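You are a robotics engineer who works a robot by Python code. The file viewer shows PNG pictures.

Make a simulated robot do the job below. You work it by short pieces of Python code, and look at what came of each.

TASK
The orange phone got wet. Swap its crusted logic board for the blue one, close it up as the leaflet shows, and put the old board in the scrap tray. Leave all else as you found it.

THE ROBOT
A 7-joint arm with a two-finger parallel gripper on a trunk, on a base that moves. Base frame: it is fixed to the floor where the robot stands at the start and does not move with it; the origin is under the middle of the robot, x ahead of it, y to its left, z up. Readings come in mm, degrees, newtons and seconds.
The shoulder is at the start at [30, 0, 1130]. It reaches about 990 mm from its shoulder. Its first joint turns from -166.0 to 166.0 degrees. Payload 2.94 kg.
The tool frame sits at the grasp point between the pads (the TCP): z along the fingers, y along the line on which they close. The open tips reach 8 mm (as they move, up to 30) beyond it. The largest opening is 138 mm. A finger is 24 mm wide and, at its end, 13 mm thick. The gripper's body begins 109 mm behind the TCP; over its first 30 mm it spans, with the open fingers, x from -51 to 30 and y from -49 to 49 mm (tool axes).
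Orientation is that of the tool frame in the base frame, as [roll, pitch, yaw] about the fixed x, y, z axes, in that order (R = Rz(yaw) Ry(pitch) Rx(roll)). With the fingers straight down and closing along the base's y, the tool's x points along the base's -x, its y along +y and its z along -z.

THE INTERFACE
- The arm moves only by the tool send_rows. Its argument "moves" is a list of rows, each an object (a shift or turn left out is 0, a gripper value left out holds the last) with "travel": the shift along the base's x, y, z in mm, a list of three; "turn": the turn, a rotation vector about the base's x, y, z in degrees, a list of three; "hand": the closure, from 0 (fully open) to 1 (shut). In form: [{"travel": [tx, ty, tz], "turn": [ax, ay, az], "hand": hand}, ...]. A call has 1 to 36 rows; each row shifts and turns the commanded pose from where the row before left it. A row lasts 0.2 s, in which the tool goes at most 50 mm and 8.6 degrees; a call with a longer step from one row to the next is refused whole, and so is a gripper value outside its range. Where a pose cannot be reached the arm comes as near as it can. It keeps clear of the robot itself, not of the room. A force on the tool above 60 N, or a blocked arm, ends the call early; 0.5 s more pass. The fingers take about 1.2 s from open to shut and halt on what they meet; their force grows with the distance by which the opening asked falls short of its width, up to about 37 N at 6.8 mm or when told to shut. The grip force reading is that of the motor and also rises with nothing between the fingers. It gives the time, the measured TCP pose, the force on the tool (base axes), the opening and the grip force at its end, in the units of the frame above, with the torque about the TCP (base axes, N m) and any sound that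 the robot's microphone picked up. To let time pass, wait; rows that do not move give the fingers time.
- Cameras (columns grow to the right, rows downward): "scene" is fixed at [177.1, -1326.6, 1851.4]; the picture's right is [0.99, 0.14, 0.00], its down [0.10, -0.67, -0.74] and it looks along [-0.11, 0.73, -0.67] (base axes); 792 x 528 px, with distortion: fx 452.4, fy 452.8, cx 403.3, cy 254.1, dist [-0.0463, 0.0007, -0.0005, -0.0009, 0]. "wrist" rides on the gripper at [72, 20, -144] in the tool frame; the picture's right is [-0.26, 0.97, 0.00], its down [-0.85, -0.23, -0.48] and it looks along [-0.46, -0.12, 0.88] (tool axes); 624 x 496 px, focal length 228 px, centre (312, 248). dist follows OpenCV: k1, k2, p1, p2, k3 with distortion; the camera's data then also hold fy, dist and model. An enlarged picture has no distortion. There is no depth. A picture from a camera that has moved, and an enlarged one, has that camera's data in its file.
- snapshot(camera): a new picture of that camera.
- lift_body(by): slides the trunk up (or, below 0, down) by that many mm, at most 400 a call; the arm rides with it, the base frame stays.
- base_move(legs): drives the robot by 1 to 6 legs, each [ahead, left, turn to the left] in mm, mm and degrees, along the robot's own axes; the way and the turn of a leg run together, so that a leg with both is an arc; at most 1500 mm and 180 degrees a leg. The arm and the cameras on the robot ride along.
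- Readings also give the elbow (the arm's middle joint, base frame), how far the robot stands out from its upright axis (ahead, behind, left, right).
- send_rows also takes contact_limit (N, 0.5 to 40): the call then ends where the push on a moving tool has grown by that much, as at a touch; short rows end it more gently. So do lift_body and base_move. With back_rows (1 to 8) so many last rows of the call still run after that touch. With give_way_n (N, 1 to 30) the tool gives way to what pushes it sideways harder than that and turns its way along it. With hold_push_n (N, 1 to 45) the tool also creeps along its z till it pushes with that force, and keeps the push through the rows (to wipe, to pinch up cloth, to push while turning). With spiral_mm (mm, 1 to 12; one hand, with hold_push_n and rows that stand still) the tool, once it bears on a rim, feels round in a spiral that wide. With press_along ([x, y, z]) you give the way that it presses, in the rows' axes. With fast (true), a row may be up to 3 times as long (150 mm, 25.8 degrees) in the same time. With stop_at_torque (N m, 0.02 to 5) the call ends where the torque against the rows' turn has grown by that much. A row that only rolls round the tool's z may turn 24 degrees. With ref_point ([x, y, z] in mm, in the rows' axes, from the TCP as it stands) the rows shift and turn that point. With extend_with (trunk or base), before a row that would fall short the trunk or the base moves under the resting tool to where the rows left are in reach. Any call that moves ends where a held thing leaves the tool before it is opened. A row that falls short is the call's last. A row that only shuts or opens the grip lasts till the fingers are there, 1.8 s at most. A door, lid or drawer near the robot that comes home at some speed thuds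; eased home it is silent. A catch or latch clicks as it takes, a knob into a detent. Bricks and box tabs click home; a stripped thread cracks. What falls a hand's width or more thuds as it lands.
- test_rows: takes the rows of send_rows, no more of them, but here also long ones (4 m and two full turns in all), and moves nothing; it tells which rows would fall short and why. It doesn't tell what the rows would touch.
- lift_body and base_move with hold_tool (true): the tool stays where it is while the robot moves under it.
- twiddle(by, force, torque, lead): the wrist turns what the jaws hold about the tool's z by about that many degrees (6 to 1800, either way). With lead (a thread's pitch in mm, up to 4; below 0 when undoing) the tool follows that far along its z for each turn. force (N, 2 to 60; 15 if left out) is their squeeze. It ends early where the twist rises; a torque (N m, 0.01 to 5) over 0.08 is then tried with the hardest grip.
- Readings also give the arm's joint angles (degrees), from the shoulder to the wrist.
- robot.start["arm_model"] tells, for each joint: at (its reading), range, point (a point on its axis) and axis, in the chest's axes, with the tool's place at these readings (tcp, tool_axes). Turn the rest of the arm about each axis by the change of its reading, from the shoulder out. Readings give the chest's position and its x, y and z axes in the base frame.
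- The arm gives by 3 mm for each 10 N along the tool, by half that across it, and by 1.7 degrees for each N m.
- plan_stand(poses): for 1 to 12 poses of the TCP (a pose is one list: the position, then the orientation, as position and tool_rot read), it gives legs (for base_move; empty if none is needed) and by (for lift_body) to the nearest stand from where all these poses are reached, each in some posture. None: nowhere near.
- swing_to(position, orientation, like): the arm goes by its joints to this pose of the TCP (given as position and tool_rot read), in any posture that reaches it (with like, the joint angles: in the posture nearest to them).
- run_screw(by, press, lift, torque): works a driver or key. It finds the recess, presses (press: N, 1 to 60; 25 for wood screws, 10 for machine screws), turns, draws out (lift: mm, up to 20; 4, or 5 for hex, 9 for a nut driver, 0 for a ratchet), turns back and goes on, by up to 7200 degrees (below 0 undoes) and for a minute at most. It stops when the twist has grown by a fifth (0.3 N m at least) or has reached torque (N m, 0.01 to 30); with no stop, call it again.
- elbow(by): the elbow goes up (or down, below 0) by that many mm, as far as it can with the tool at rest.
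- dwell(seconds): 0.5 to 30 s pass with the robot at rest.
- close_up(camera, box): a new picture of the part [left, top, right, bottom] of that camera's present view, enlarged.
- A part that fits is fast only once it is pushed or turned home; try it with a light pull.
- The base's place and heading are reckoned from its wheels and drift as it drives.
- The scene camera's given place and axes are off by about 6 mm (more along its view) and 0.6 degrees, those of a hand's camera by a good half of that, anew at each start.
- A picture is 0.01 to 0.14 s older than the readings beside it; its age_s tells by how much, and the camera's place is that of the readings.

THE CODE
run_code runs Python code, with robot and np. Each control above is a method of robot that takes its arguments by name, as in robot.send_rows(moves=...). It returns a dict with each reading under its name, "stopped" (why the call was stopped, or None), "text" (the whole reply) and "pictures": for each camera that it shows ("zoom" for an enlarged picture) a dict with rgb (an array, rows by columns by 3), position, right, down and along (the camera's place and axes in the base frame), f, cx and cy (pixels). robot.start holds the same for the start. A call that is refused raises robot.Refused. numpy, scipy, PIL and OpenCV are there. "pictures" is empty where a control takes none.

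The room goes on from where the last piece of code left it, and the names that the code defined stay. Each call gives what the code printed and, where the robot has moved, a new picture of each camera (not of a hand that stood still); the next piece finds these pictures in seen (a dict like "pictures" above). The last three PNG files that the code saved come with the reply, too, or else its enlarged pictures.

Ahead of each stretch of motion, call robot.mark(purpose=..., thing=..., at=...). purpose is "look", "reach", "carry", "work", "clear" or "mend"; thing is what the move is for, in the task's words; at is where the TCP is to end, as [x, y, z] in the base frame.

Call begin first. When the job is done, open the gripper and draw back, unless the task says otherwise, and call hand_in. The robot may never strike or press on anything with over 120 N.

Request:
begin()

```text
The code runs in /workdir/runs/start0.
time_s: 0.0
position: [425.5, 78.0, 1050.5]
tool_rot: [-180.0, 0.0, -180.0]
wrist_force: [-0.2, 0.2, 0.7]
moment: [-0.01, -0.01, -0.04]
finger_gap: 137.8
gripper_force: 0.0
joint angles: [-0.7, 8.9, 11.3, 113.4, -2.1, 57.9, 13.0]
elbow: [115.8, 7.0, 1476.2]
trunk travel left (down, up): [-350.0, 104.0]
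robot x, y, heading: [2.2, -0.2, 0.2]
stands out: [477.0, 283.0, 283.0, 283.0]
chest position: [-0.3, 0.5, 1129.5]
chest axes: [[1.0, 0.0, 0.0], [0.0, 1.0, 0.0], [0.0, 0.0, 1.0]]
at 0 s; pictures: scene, wrist
```

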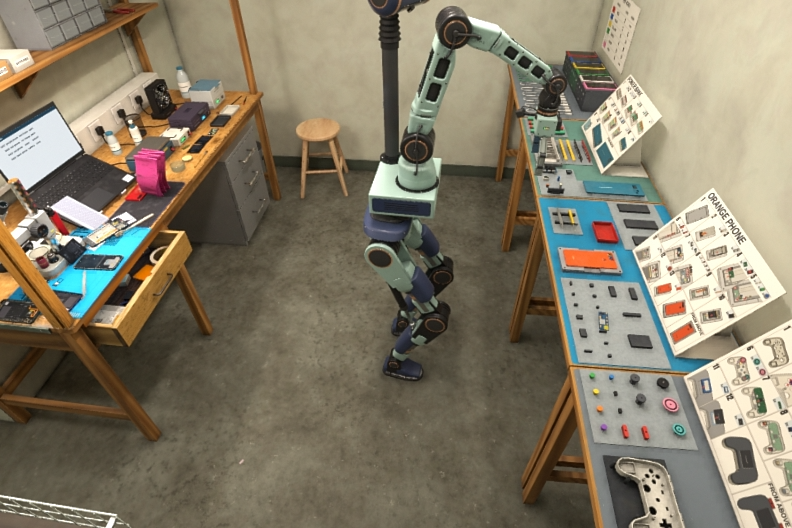

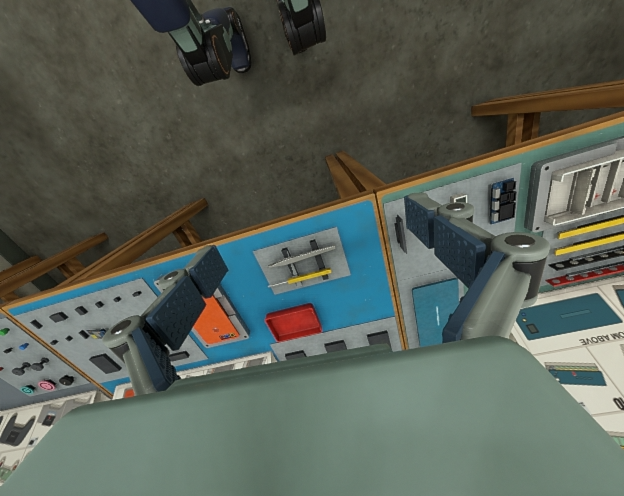

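```python
from PIL import Image
print(robot.start.keys())
print(robot.start['arm_model'])
def sv(p,name):
    Image.fromarray(np.asarray(p['rgb']).astype(np.uint8)).save(name)
r=robot.close_up(camera='scene',box=[625,180,792,365]); p=r['pictures']['zoom']; print({k:v for k,v in p.items() if k!='rgb'},p['rgb'].shape); sv(p,'a.png')
r=robot.close_up(camera='scene',box=[530,190,680,290]); sv(r['pictures']['zoom'],'b.png')
r=robot.close_up(camera='scene',box=[540,270,690,370]); sv(r['pictures']['zoom'],'c.png')
```

```text
dict_keys(['stopped', 'text', 'time_s', 'position', 'tool_rot', 'wrist_force', 'moment', 'finger_gap', 'gripper_force', 'joint angles', 'elbow', 'trunk travel left (down, up)', 'robot x, y, heading', 'stands out', 'chest position', 'chest axes', 'pictures', 'arm_model'])
{'at': [-0.7, 8.89, 11.32, 113.4, -2.06, 57.89, 12.99], 'range': [[-164.0, 164.0], [-84.0, 118.0], [-147.0, 147.0], [2.0, 147.0], [-164.0, 164.0], [-115.0, 115.0], [-172.0, 172.0]], 'point': [[30.0, 0.0, -140.0], [30.0, 0.0, 0.0], [46.7, 0.2, 106.7], [118.7, 7.8, 350.5], [229.1, 32.0, 319.9], [425.6, 77.3, 193.4], [425.6, 77.3, 123.4]], 'axis': [[0.0, 0.0, -1.0], [-0.0123, 0.9999, 0.0], [0.1546, 0.0019, 0.988], [-0.206, 0.9781, 0.0304], [0.8254, 0.1904, -0.5315], [-0.2248, 0.9744, -0.0001], [0.0, -0.0001, -1.0]], 'slides': [False, False, False, False, False, False, False], 'tcp': [425.6, 77.3, -78.6], 'tool_axes': [[-1.0, 0.0, 0.0], [0.0, 1.0, -0.0001], [0.0, -0.0001, -1.0]]}
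{'position': array([  177.1, -1326.6,  1851.4]), 'right': array([0.9896, 0.1436, 0.    ]), 'down': array([ 0.0966, -0.6655, -0.7402]), 'along': array([-0.1063,  0.7325, -0.6724]), 'f': 1229.7, 'cx': -410.8, 'cy': 208.9, 'age_s': 0.029} (524, 792, 3)
at 0 s; pictures: a.png, b.png, c.png
```

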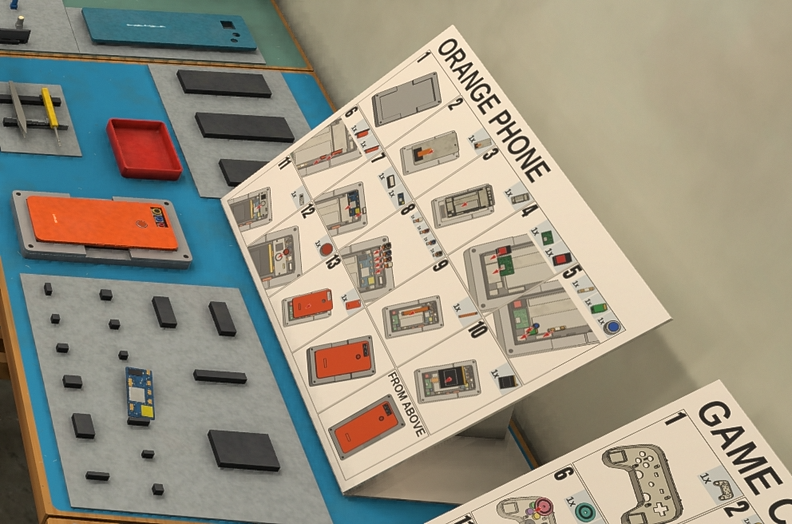

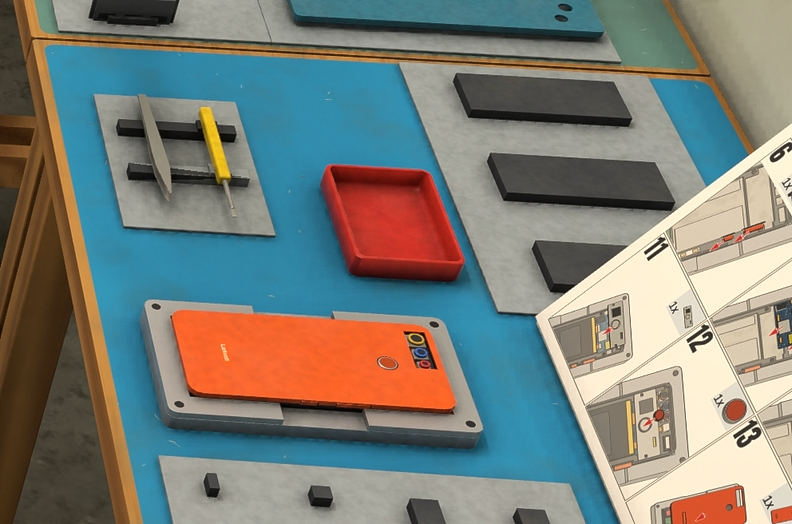

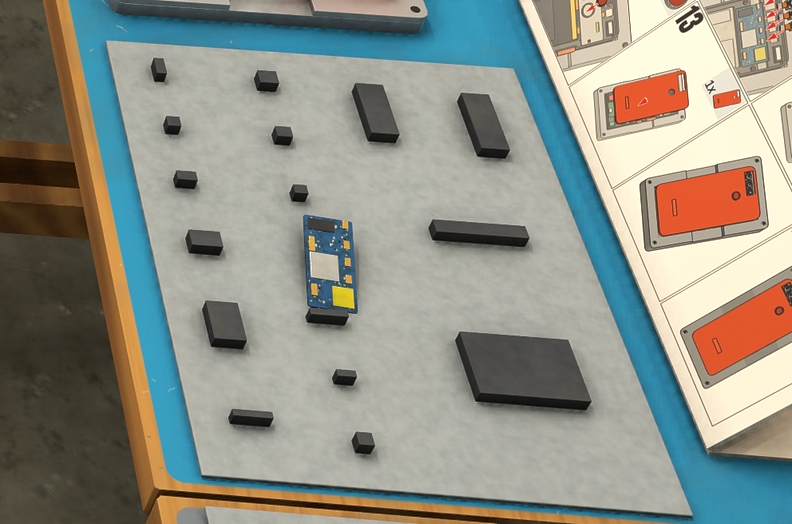

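```python
import cv2
def ray(p,u,v):
    d=np.array(p['along'])+np.array(p['right'])*(u-p['cx'])/p['f']+np.array(p['down'])*(v-p['cy'])/p['f']
    return d/np.linalg.norm(d)
def onz(p,u,v,z):
    d=ray(p,u,v); o=np.array(p['position']); return o+d*(z-o[2])/d[2]
def proj(p,X):
    X=np.asarray(X,float)-np.array(p['position'])
    z=X@np.array(p['along'])
    return np.stack([p['cx']+p['f']*(X@np.array(p['right']))/z,p['cy']+p['f']*(X@np.array(p['down']))/z],-1)
def zoom(cam,box):
    return robot.close_up(camera=cam,box=[int(b) for b in box])['pictures']['zoom']
A=zoom('scene',[625,180,792,365])
tiles=[zoom('scene',b) for b in ([630,180,762,268],[630,230,762,318],[660,230,792,318],[650,280,782,368],[660,180,792,268])]
for t in tiles: print(t['f'],t['cx'],t['cy'],t['rgb'].shape)
# leaflet corners in A
cs=np.float32([[452,25],[672,320],[343,492],[221,199]])
W,H=2000,1500
Hm=cv2.getPerspectiveTransform(np.float32([[0,0],[W,0],[W,H],[0,H]]),cs)
def K(p): return np.array([[p['f'],0,p['cx']],[0,p['f'],p['cy']],[0,0,1]])
acc=np.zeros((H,W,3));w=np.zeros((H,W,1))
for t in tiles:
    M=K(t)@np.linalg.inv(K(A))@Hm
    im=cv2.warpPerspective(t['rgb'].astype(np.float32),M,(W,H),flags=cv2.INTER_CUBIC|cv2.WARP_INVERSE_MAP)
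    m=np.zeros(t['rgb'].shape[:2],np.float32);m[3:-3,3:-3]=1
    m=cv2.warpPerspective(m,M,(W,H),flags=cv2.INTER_NEAREST|cv2.WARP_INVERSE_MAP)[...,None]
    acc+=im*m;w+=m
leaf=np.clip(acc/np.maximum(w,1e-6),0,255).astype(np.uint8)
Image.fromarray(leaf).save('leaf.png')
```

```text
2529.3 -1284.4 434.9 (524, 792, 3)
2529.3 -1284.4 145.8 (524, 792, 3)
2490.1 -1437.3 146.9 (524, 792, 3)
2487.0 -1378.1 -136.9 (524, 792, 3)
2490.1 -1437.3 433.1 (524, 792, 3)
at 0 s; pictures: leaf.png
```

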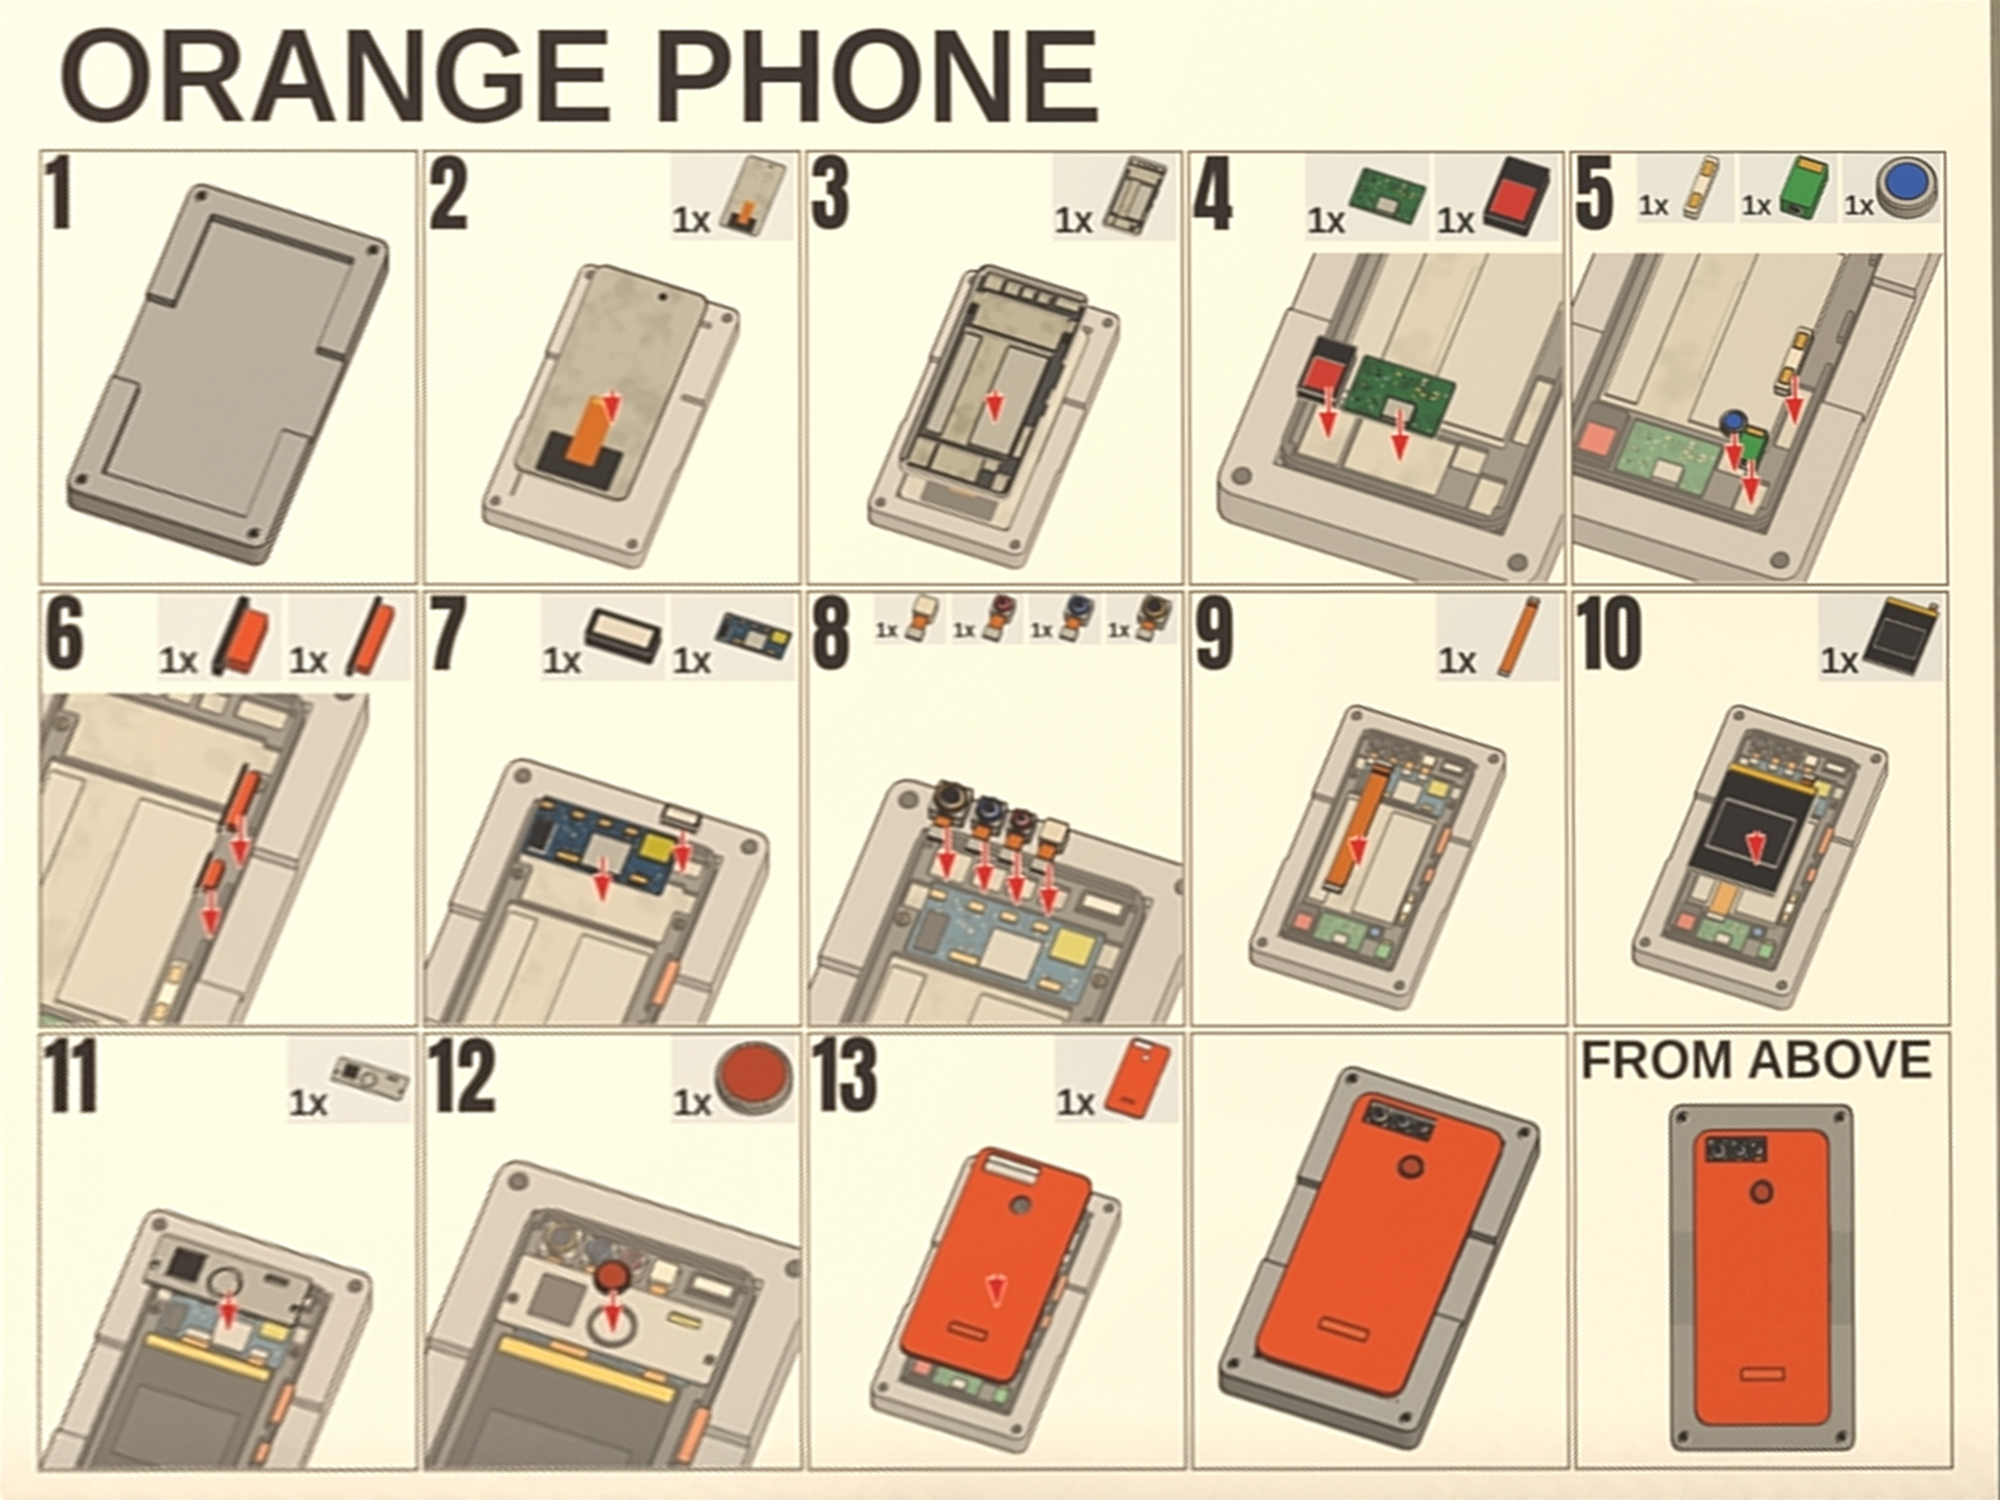

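```python
S1=zoom('scene',[552,238,628,288]); sv(S1,'a.png'); print(S1['f'])
S2=zoom('scene',[540,196,624,250]); sv(S2,'b.png')
Wz=zoom('wrist',[150,200,390,390]); sv(Wz,'c.png'); print({k:v for k,v in Wz.items() if k!='rgb'})
```

```text
4585.1
{'position': array([ 355.1,   96.7, 1194.6]), 'right': array([0.2623, 0.965 , 0.001 ]), 'down': array([ 0.8493, -0.2314,  0.4746]), 'along': array([ 0.4582, -0.1237, -0.8802]), 'f': 591.6, 'cx': 421.2, 'cy': 125.8, 'age_s': 0.027}
at 0 s; pictures: a.png, b.png, c.png
```

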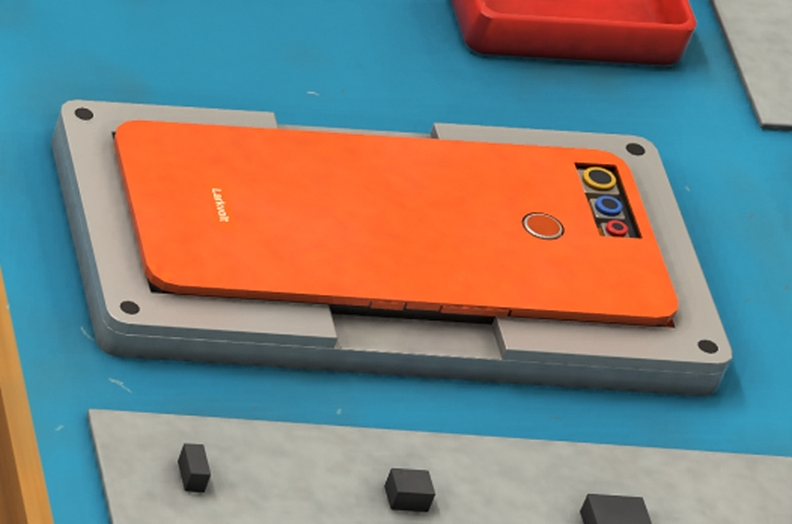

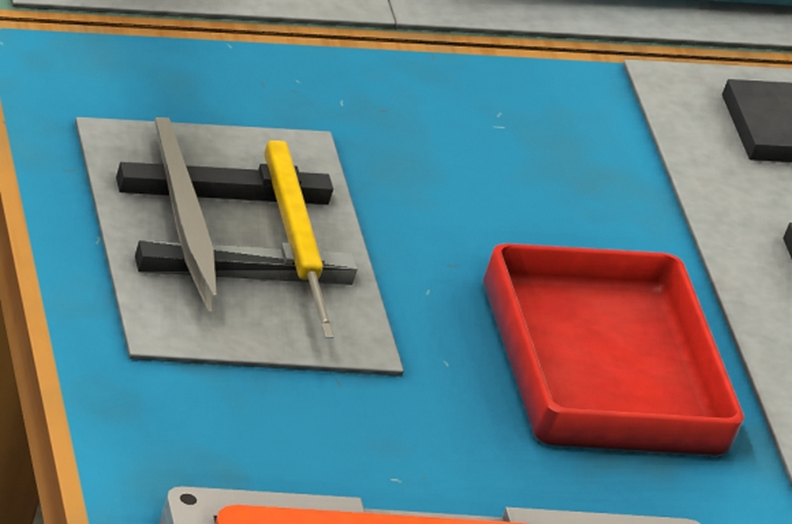

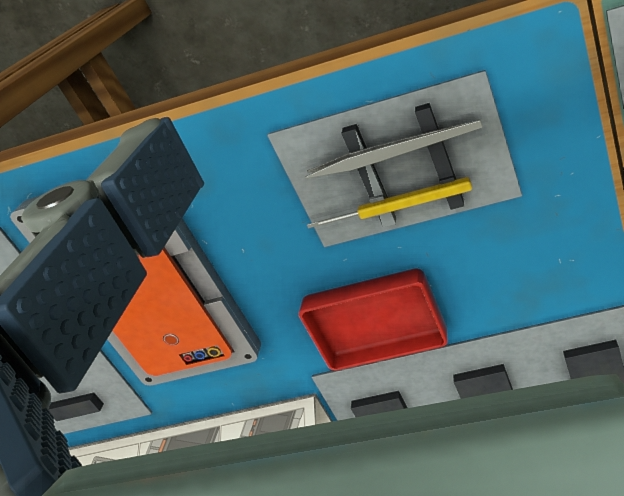

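```python
Image.fromarray(cv2.resize(leaf[590:1030,420:1190],None,fx=2.2,fy=2.2,interpolation=cv2.INTER_CUBIC)).save('a.png')
Image.fromarray(cv2.resize(leaf[590:1030,1185:1955],None,fx=2.2,fy=2.2,interpolation=cv2.INTER_CUBIC)).save('b.png')
Image.fromarray(cv2.resize(leaf[1030:1470,35:805],None,fx=2.2,fy=2.2,interpolation=cv2.INTER_CUBIC)).save('c.png')
```

```text
at 0 s; pictures: a.png, b.png, c.png
```

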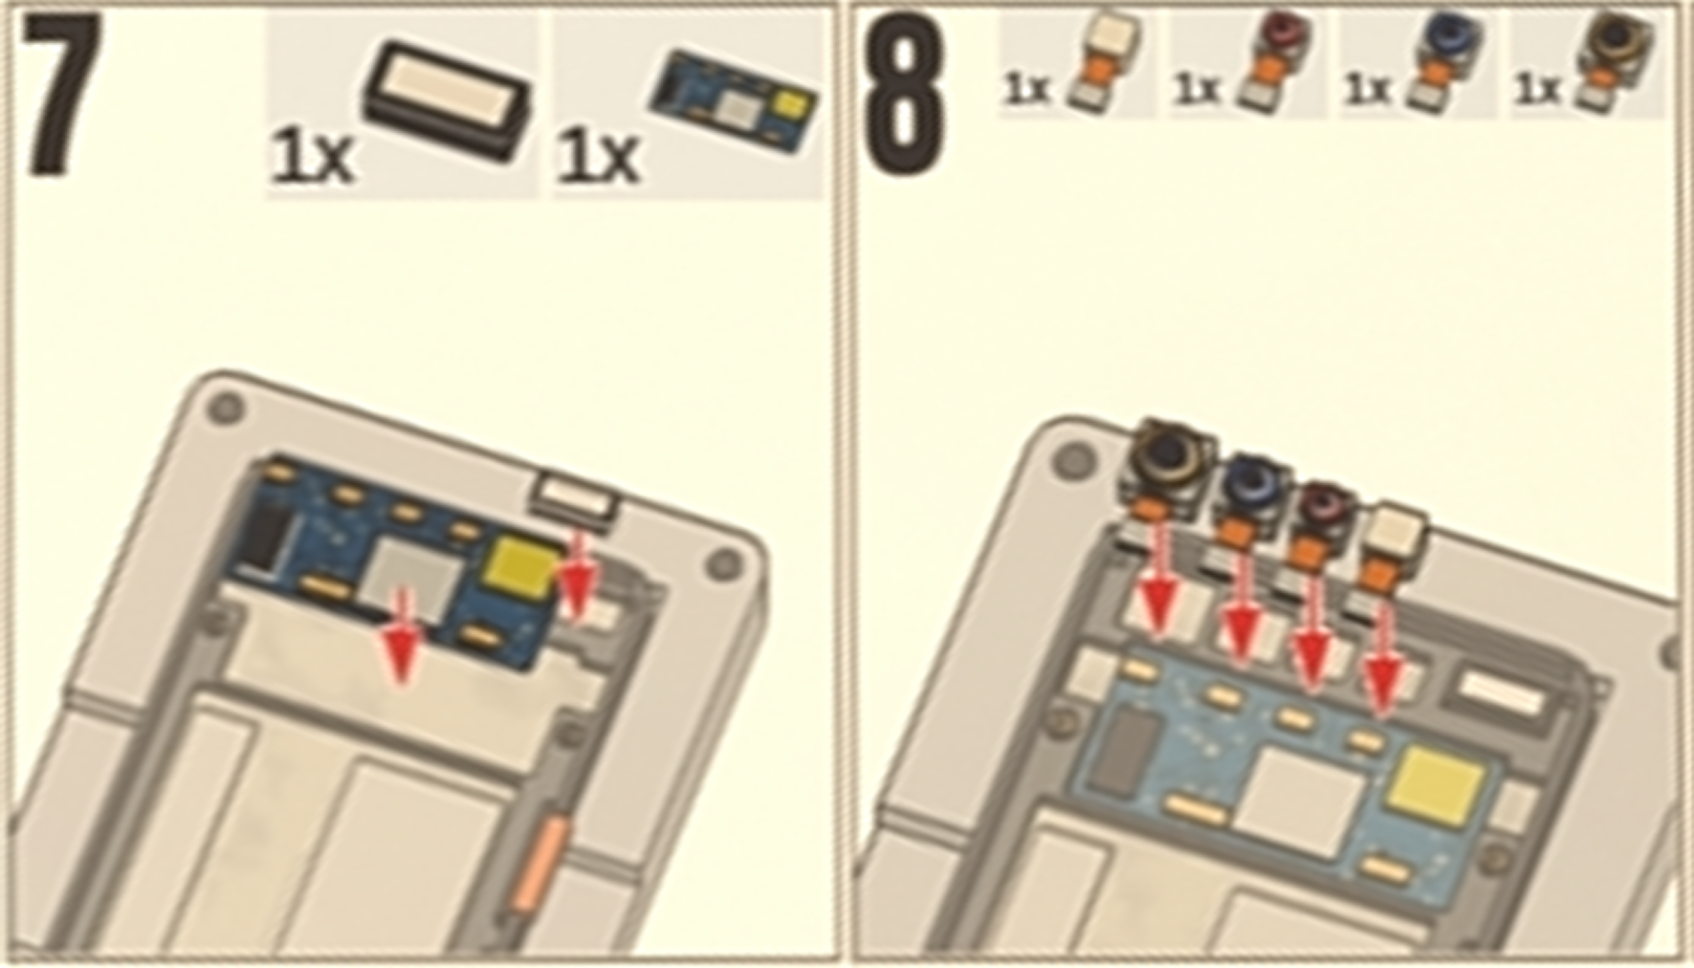

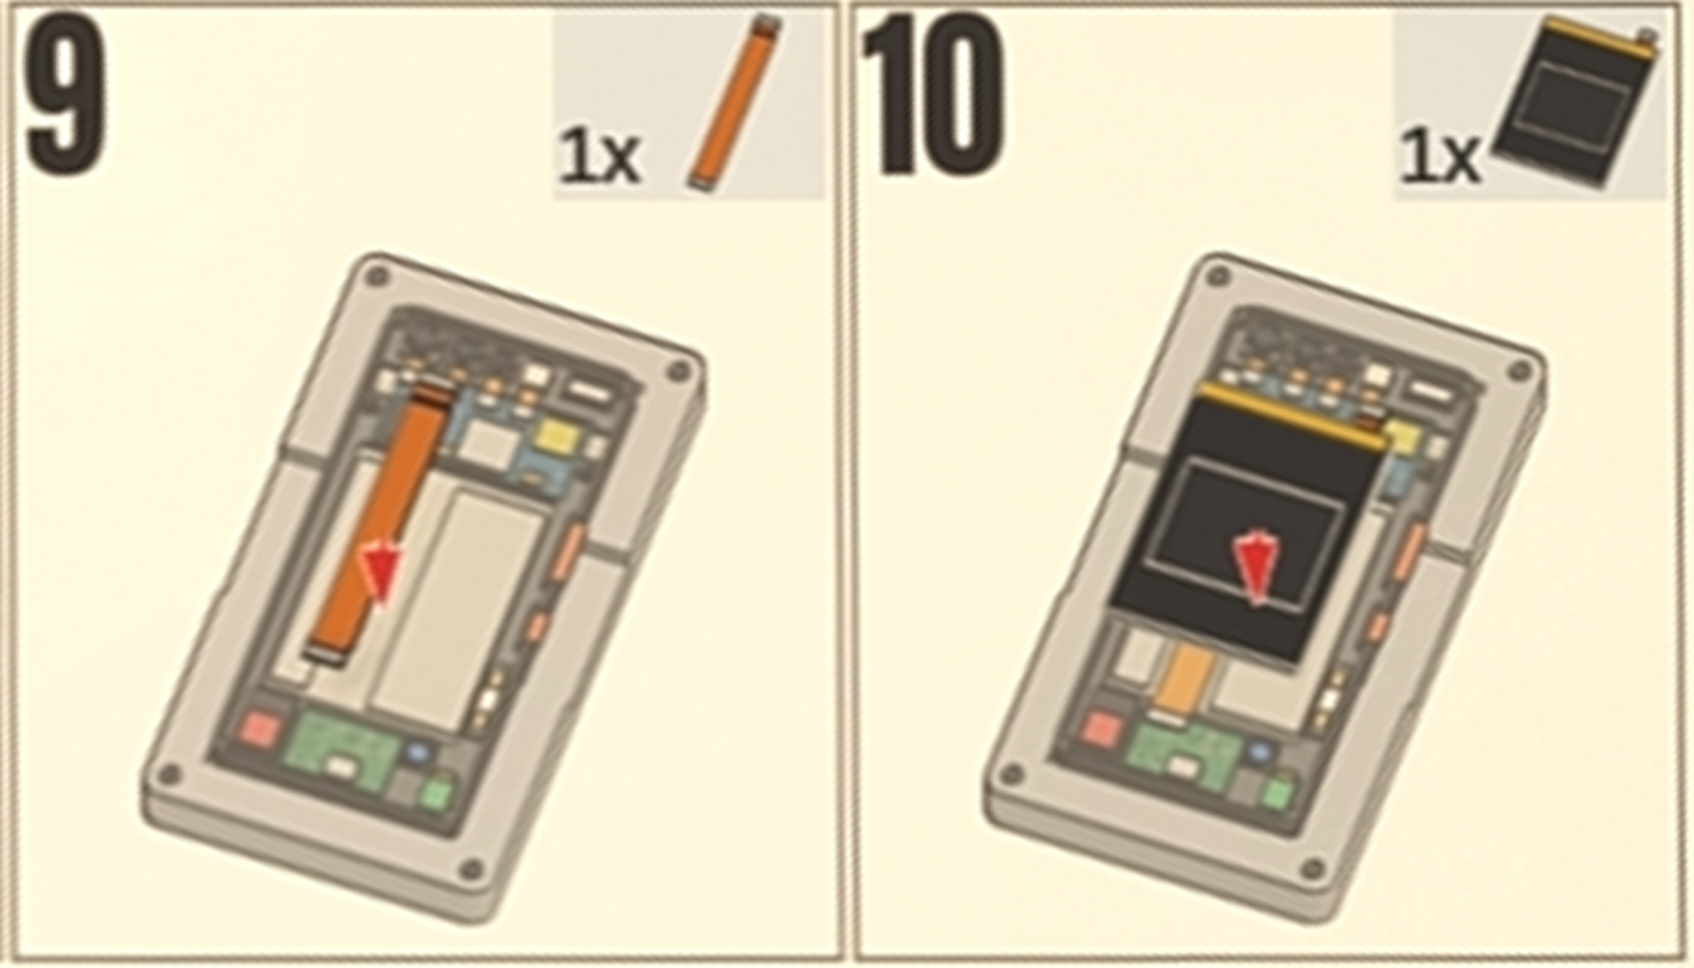

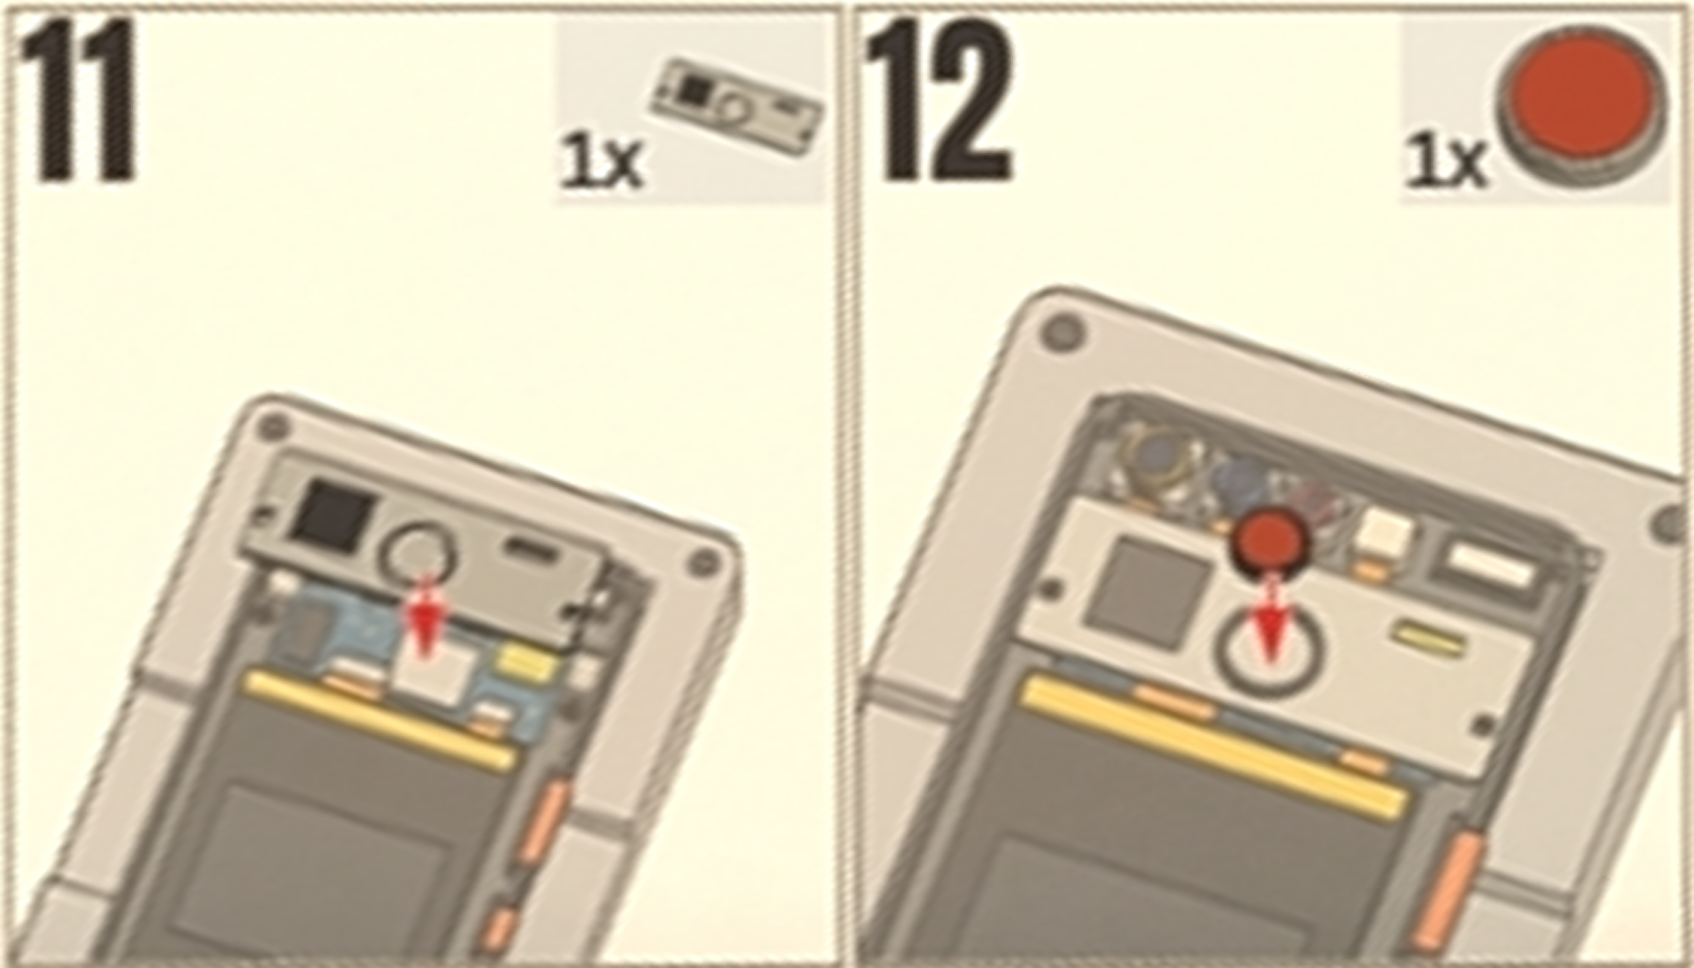

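```python
np.set_printoptions(precision=2,suppress=True,linewidth=150)
def tri(obs):
    A_=np.zeros((3,3));b=np.zeros(3)
    for p,u,v in obs:
        d=ray(p,u,v);M=np.eye(3)-np.outer(d,d);A_+=M;b+=M@np.array(p['position'])
    X=np.linalg.solve(A_,b)
    res=[np.linalg.norm(np.cross(X-np.array(p['position']),ray(p,u,v))) for p,u,v in obs]
    return X,np.array(res)
for a,b in zip([(77,118),(331,132),(403,374),(130,357)],[(486,72),(521,196),(324,246),(268,134)]):
    print('mat',*tri([(S2,*a),(Wz,*b)]))
for a,b in zip([(635,149),(707,346),(130,307),(543,225),(599,178)],[(248,355),(148,379),(20,218),(171,339),(214,352)]):
    print('jig',*tri([(S1,*a),(Wz,*b)]))
print(robot.start['text'])
T1=zoom('wrist',[262,230,346,297]); sv(T1,'a.png')
T2=zoom('scene',[546,202,586,236]); sv(T2,'b.png')
T3=zoom('scene',[590,306,620,338]); sv(T3,'c.png')
```

```text
mat [513.34  98.14 849.04] [4.49 4.49]
mat [614.14 102.37 848.44] [4.53 4.53]
mat [620.42 -49.31 847.86] [4.37 4.37]
mat [519.39 -53.12 848.27] [4.51 4.51]
jig [ 701.67 -142.01  860.86] [4.45 4.45]
jig [ 705.25 -233.51  861.68] [4.22 4.22]
jig [ 530.71 -240.53  862.05] [4.94 4.94]
jig [ 663.07 -189.38  866.33] [4.29 4.29]
jig [ 685.52 -163.26  865.77] [3.9 3.9]
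time_s: 0.0
position: [425.5, 78.0, 1050.5]
tool_rot: [-180.0, 0.0, -180.0]
wrist_force: [-0.2, 0.2, 0.7]
moment: [-0.01, -0.01, -0.04]
finger_gap: 137.8
gripper_force: 0.0
joint angles: [-0.7, 8.9, 11.3, 113.4, -2.1, 57.9, 13.0]
elbow: [115.8, 7.0, 1476.2]
trunk travel left (down, up): [-350.0, 104.0]
robot x, y, heading: [2.2, -0.2, 0.2]
stands out: [477.0, 283.0, 283.0, 283.0]
chest position: [-0.3, 0.5, 1129.5]
chest axes: [[1.0, 0.0, 0.0], [0.0, 1.0, 0.0], [0.0, 0.0, 1.0]]
at 0 s; pictures: a.png, b.png, c.png
```

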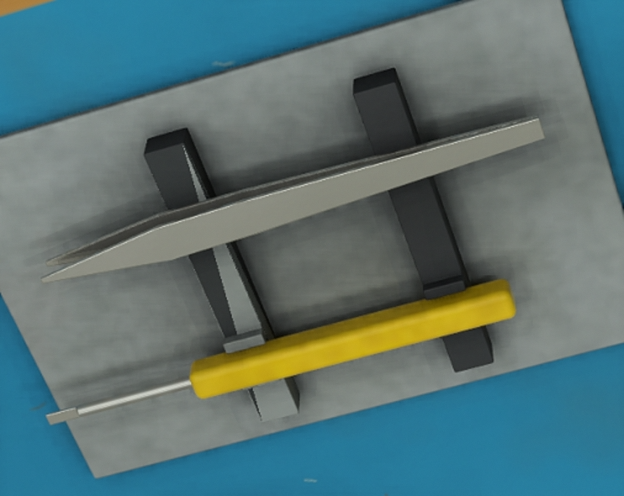

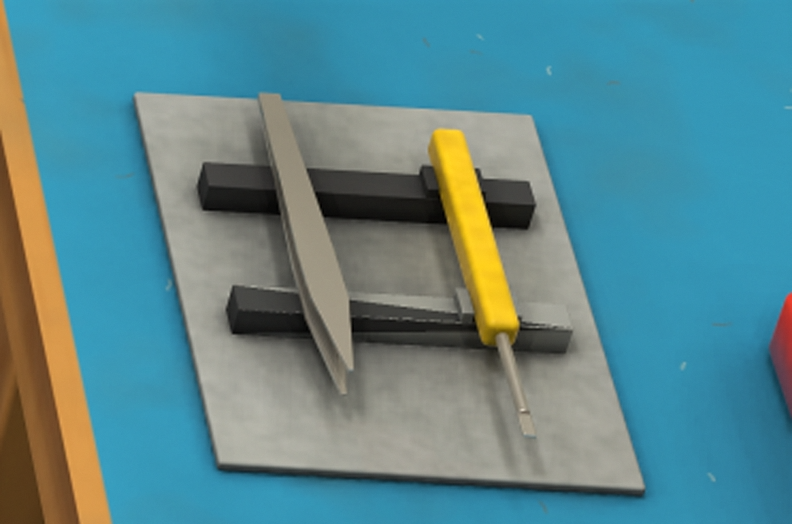

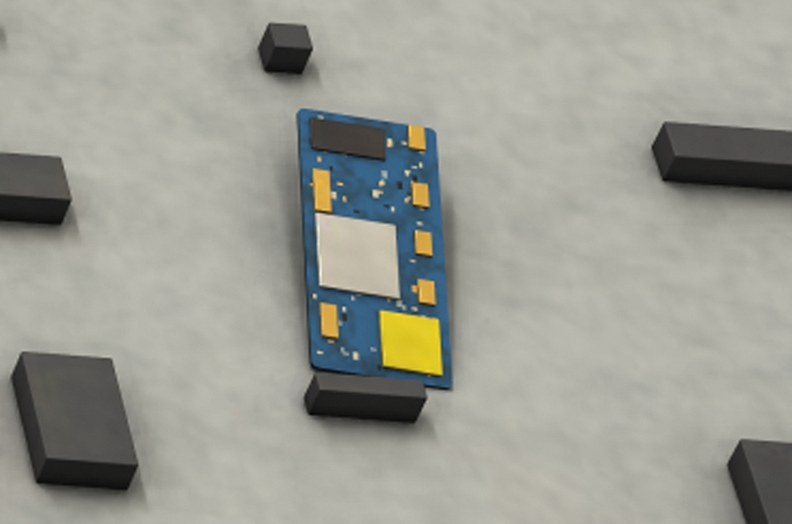

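```python
def ortho(pics,x0,x1,y0,y1,z,s,grid=None):
    # image: up=+x, left=+y
    xs=np.arange(x1,x0,-1/s);ys=np.arange(y1,y0,-1/s)
    Y,X=np.meshgrid(ys,xs);P=np.stack([X,Y,np.full_like(X,z)],-1)
    acc=np.zeros(X.shape+(3,));w=np.zeros(X.shape+(1,))
    for p in pics:
        uv=proj(p,P).astype(np.float32);h,wd=p['rgb'].shape[:2]
        im=cv2.remap(p['rgb'].astype(np.float32),uv[...,0],uv[...,1],cv2.INTER_CUBIC)
        m=((uv[...,0]>1)&(uv[...,0]<wd-2)&(uv[...,1]>1)&(uv[...,1]<h-2))[...,None]
        acc+=im*m;w+=m
    im=np.clip(acc/np.maximum(w,1e-6),0,255).astype(np.uint8)
    if grid:
        for x in np.arange(np.ceil(x0/grid)*grid,x1,grid):
            v=int(round((x1-x)*s));cv2.line(im,(0,v),(12,v),(255,255,0),1);cv2.putText(im,'%g'%x,(13,v+4),0,0.45,(255,255,0),1)
            for y in np.arange(np.ceil(y0/grid)*grid,y1,grid):
                u=int(round((y1-y)*s));cv2.drawMarker(im,(u,v),(255,0,255),cv2.MARKER_CROSS,5,1)
        for y in np.arange(np.ceil(y0/grid)*grid,y1,grid):
            u=int(round((y1-y)*s));cv2.line(im,(u,0),(u,12),(255,255,0),1);cv2.putText(im,'%g'%y,(u-15,26),0,0.45,(255,255,0),1)
    return im
SC=[zoom('scene',[x,y,x+132,y+88]) for y in (180,250,310) for x in (510,600,660)]
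Image.fromarray(ortho(SC,400,1000,-700,200,848,2,50)).save('a.png')
Image.fromarray(ortho([zoom('scene',[360,160,680,520])],-100,900,-900,500,0,1,100)).save('b.png')
```

```text
at 0 s; pictures: a.png, b.png
```

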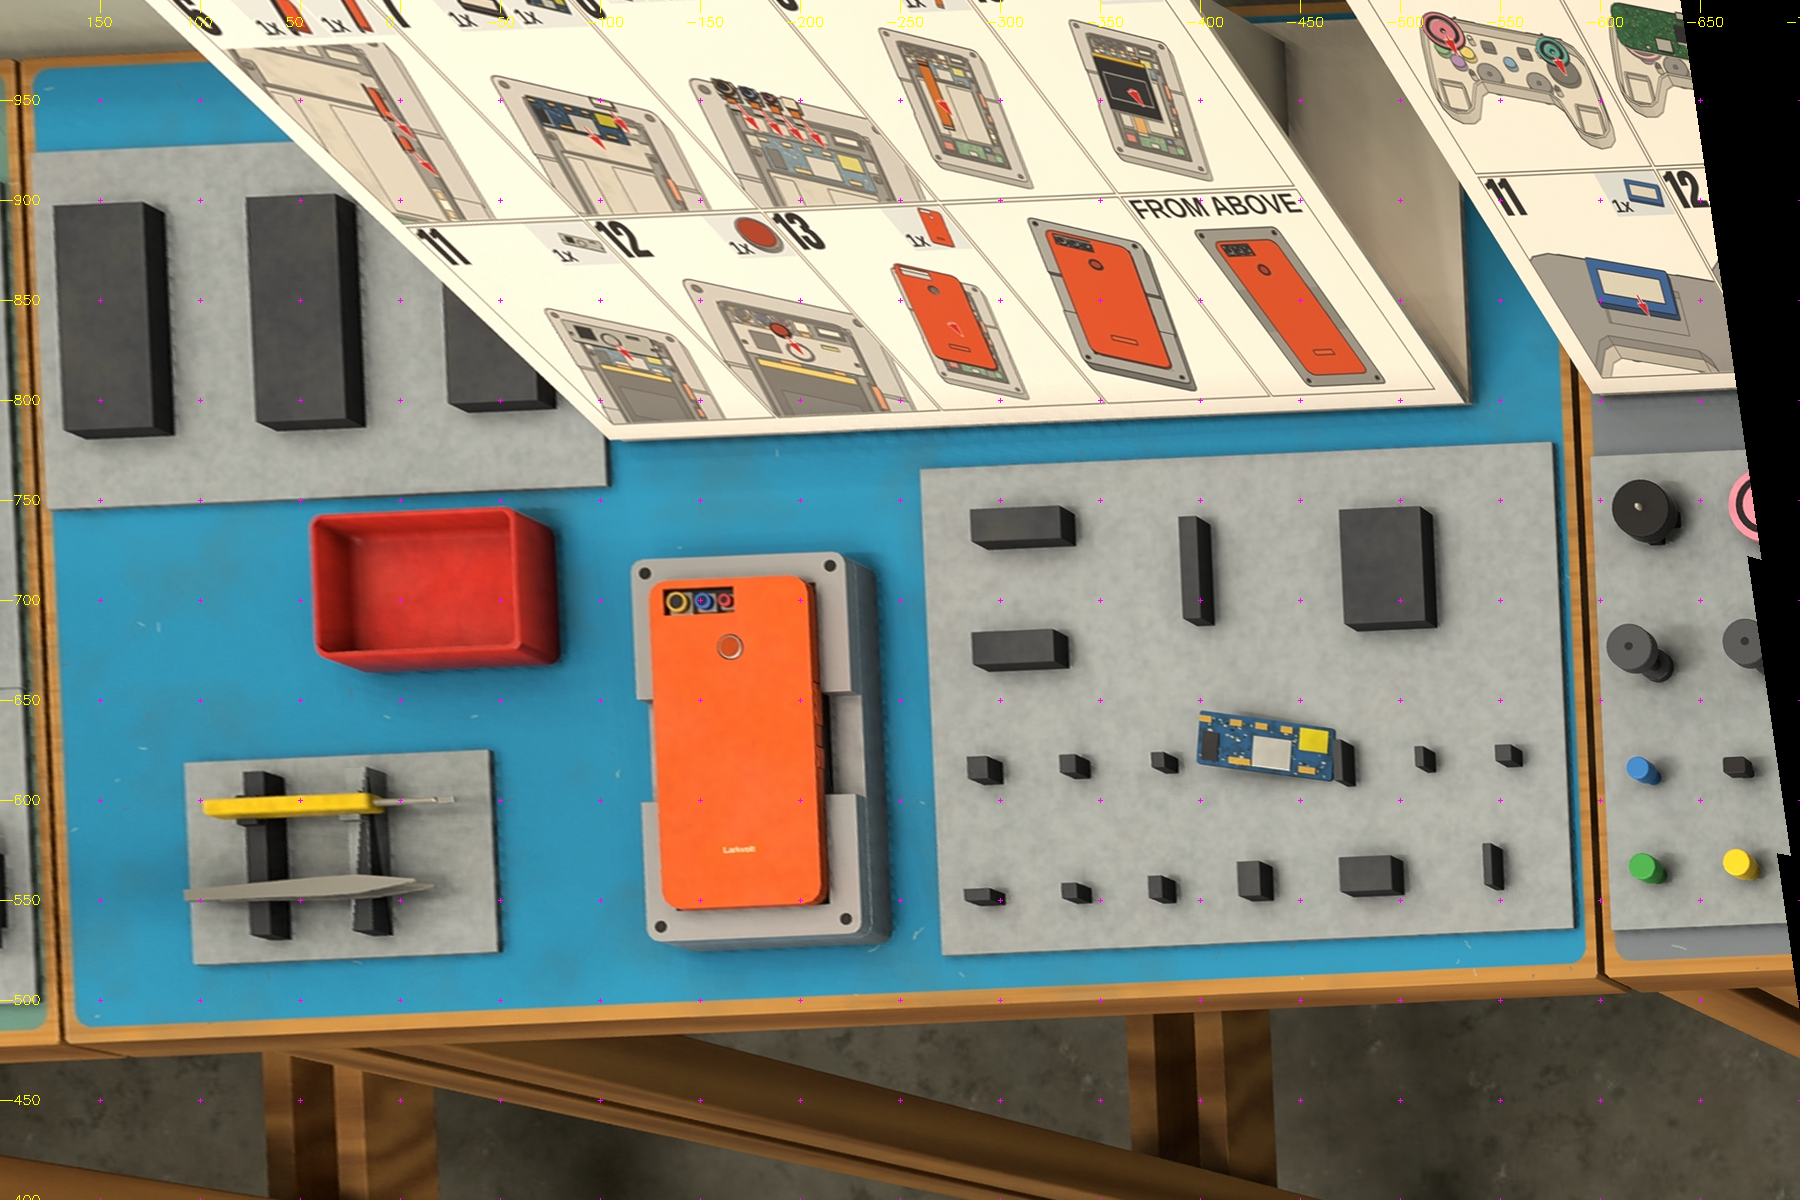

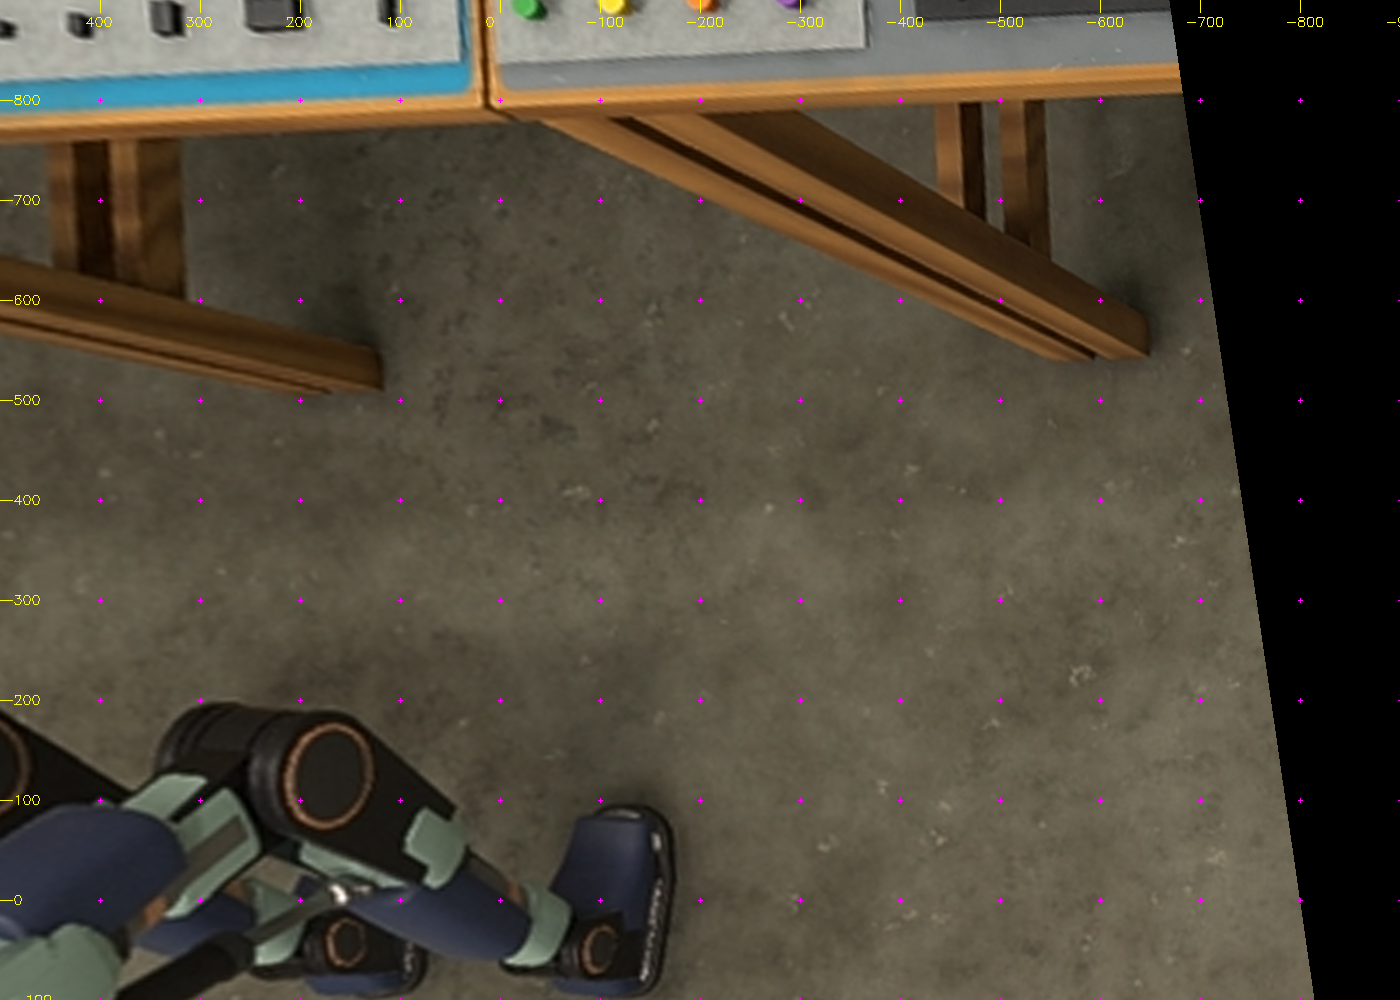

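```python
robot.mark(purpose='reach',thing='orange phone',at=[590,-72,1050])
r=robot.base_move(legs=[[165,-150,0]])
print(r['text'])
```

```text
time_s: 2.2
position: [595.1, -71.0, 1051.1]
tool_rot: [-180.0, 0.0, -179.9]
wrist_force: [-0.1, -0.4, -1.0]
moment: [0.0, 0.03, 0.05]
finger_gap: 137.8
gripper_force: 0.1
joint angles: [-0.7, 8.9, 11.3, 113.4, -2.1, 57.9, 13.0]
elbow: [287.5, -142.2, 1479.4]
trunk travel left (down, up): [-350.0, 104.0]
robot x, y, heading: [171.1, -146.5, -0.1]
stands out: [477.0, 283.0, 283.0, 283.0]
chest position: [170.5, -149.9, 1130.9]
chest axes: [[1.0, 0.0025, -0.0002], [-0.0025, 1.0, 0.0001], [0.0002, -0.0001, 1.0]]
at 2 s; pictures: scene, wrist
```

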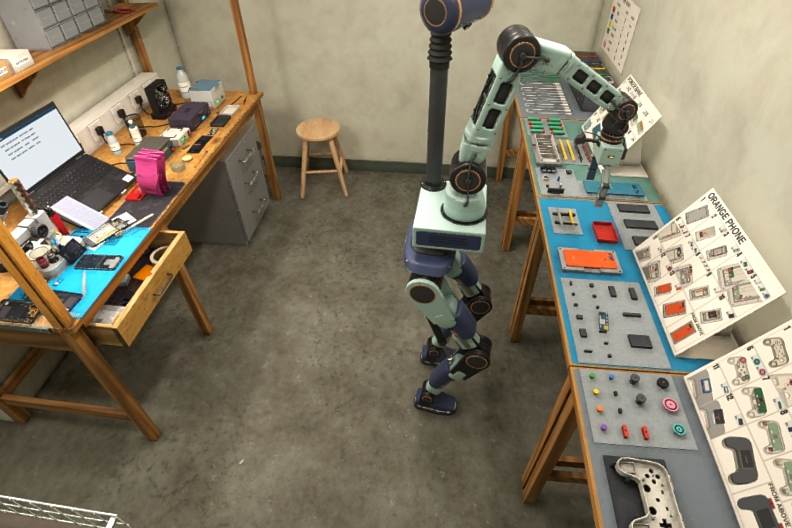

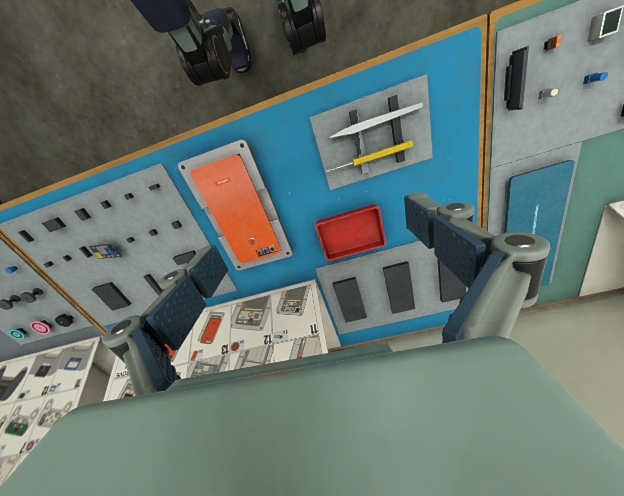

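```python
from scipy.spatial.transform import Rotation as Ro
ST=dict(r)
def Rof(rot): return Ro.from_euler('xyz',rot,degrees=True).as_matrix()
def wz(box):
    rr=robot.close_up(camera='wrist',box=[int(round(b)) for b in box]); p=dict(rr['pictures']['zoom'])
    p['tp']=np.array(rr.get('position',ST['position']),float); p['tR']=Rof(rr.get('tool_rot',ST['tool_rot'])); p['gap']=rr.get('finger_gap',ST['finger_gap'])
    return p
rr=robot.close_up(camera='wrist',box=[160,130,330,275]); print(rr.keys()); print(rr['text'])
V={}
V['v1_ph']=wz([150,132,330,275]); sv(V['v1_ph'],'a.png')
V['v1_mat']=wz([10,160,210,320]); sv(V['v1_mat'],'b.png')
V['v1_fin']=wz([380,170,560,313]); sv(V['v1_fin'],'c.png')
V['v1_big']=wz([300,200,480,343])
V['v1_fl']=wz([130,220,260,323])
p=V['v1_ph']
print(p['tR'].T@(p['position']-p['tp']), p['tR'].T@p['right'],p['tR'].T@p['down'],p['tR'].T@p['along'])
```

```text
dict_keys(['stopped', 'text', '3.42 times; it has an f, cx and cy of its own', 'pictures'])
3.42 times; it has an f, cx and cy of its own
[  70.77   17.02 -144.9 ] [-0.26  0.97 -0.  ] [-0.85 -0.23 -0.48] [-0.46 -0.12  0.88]
at 2 s; pictures: a.png, b.png, c.png
```

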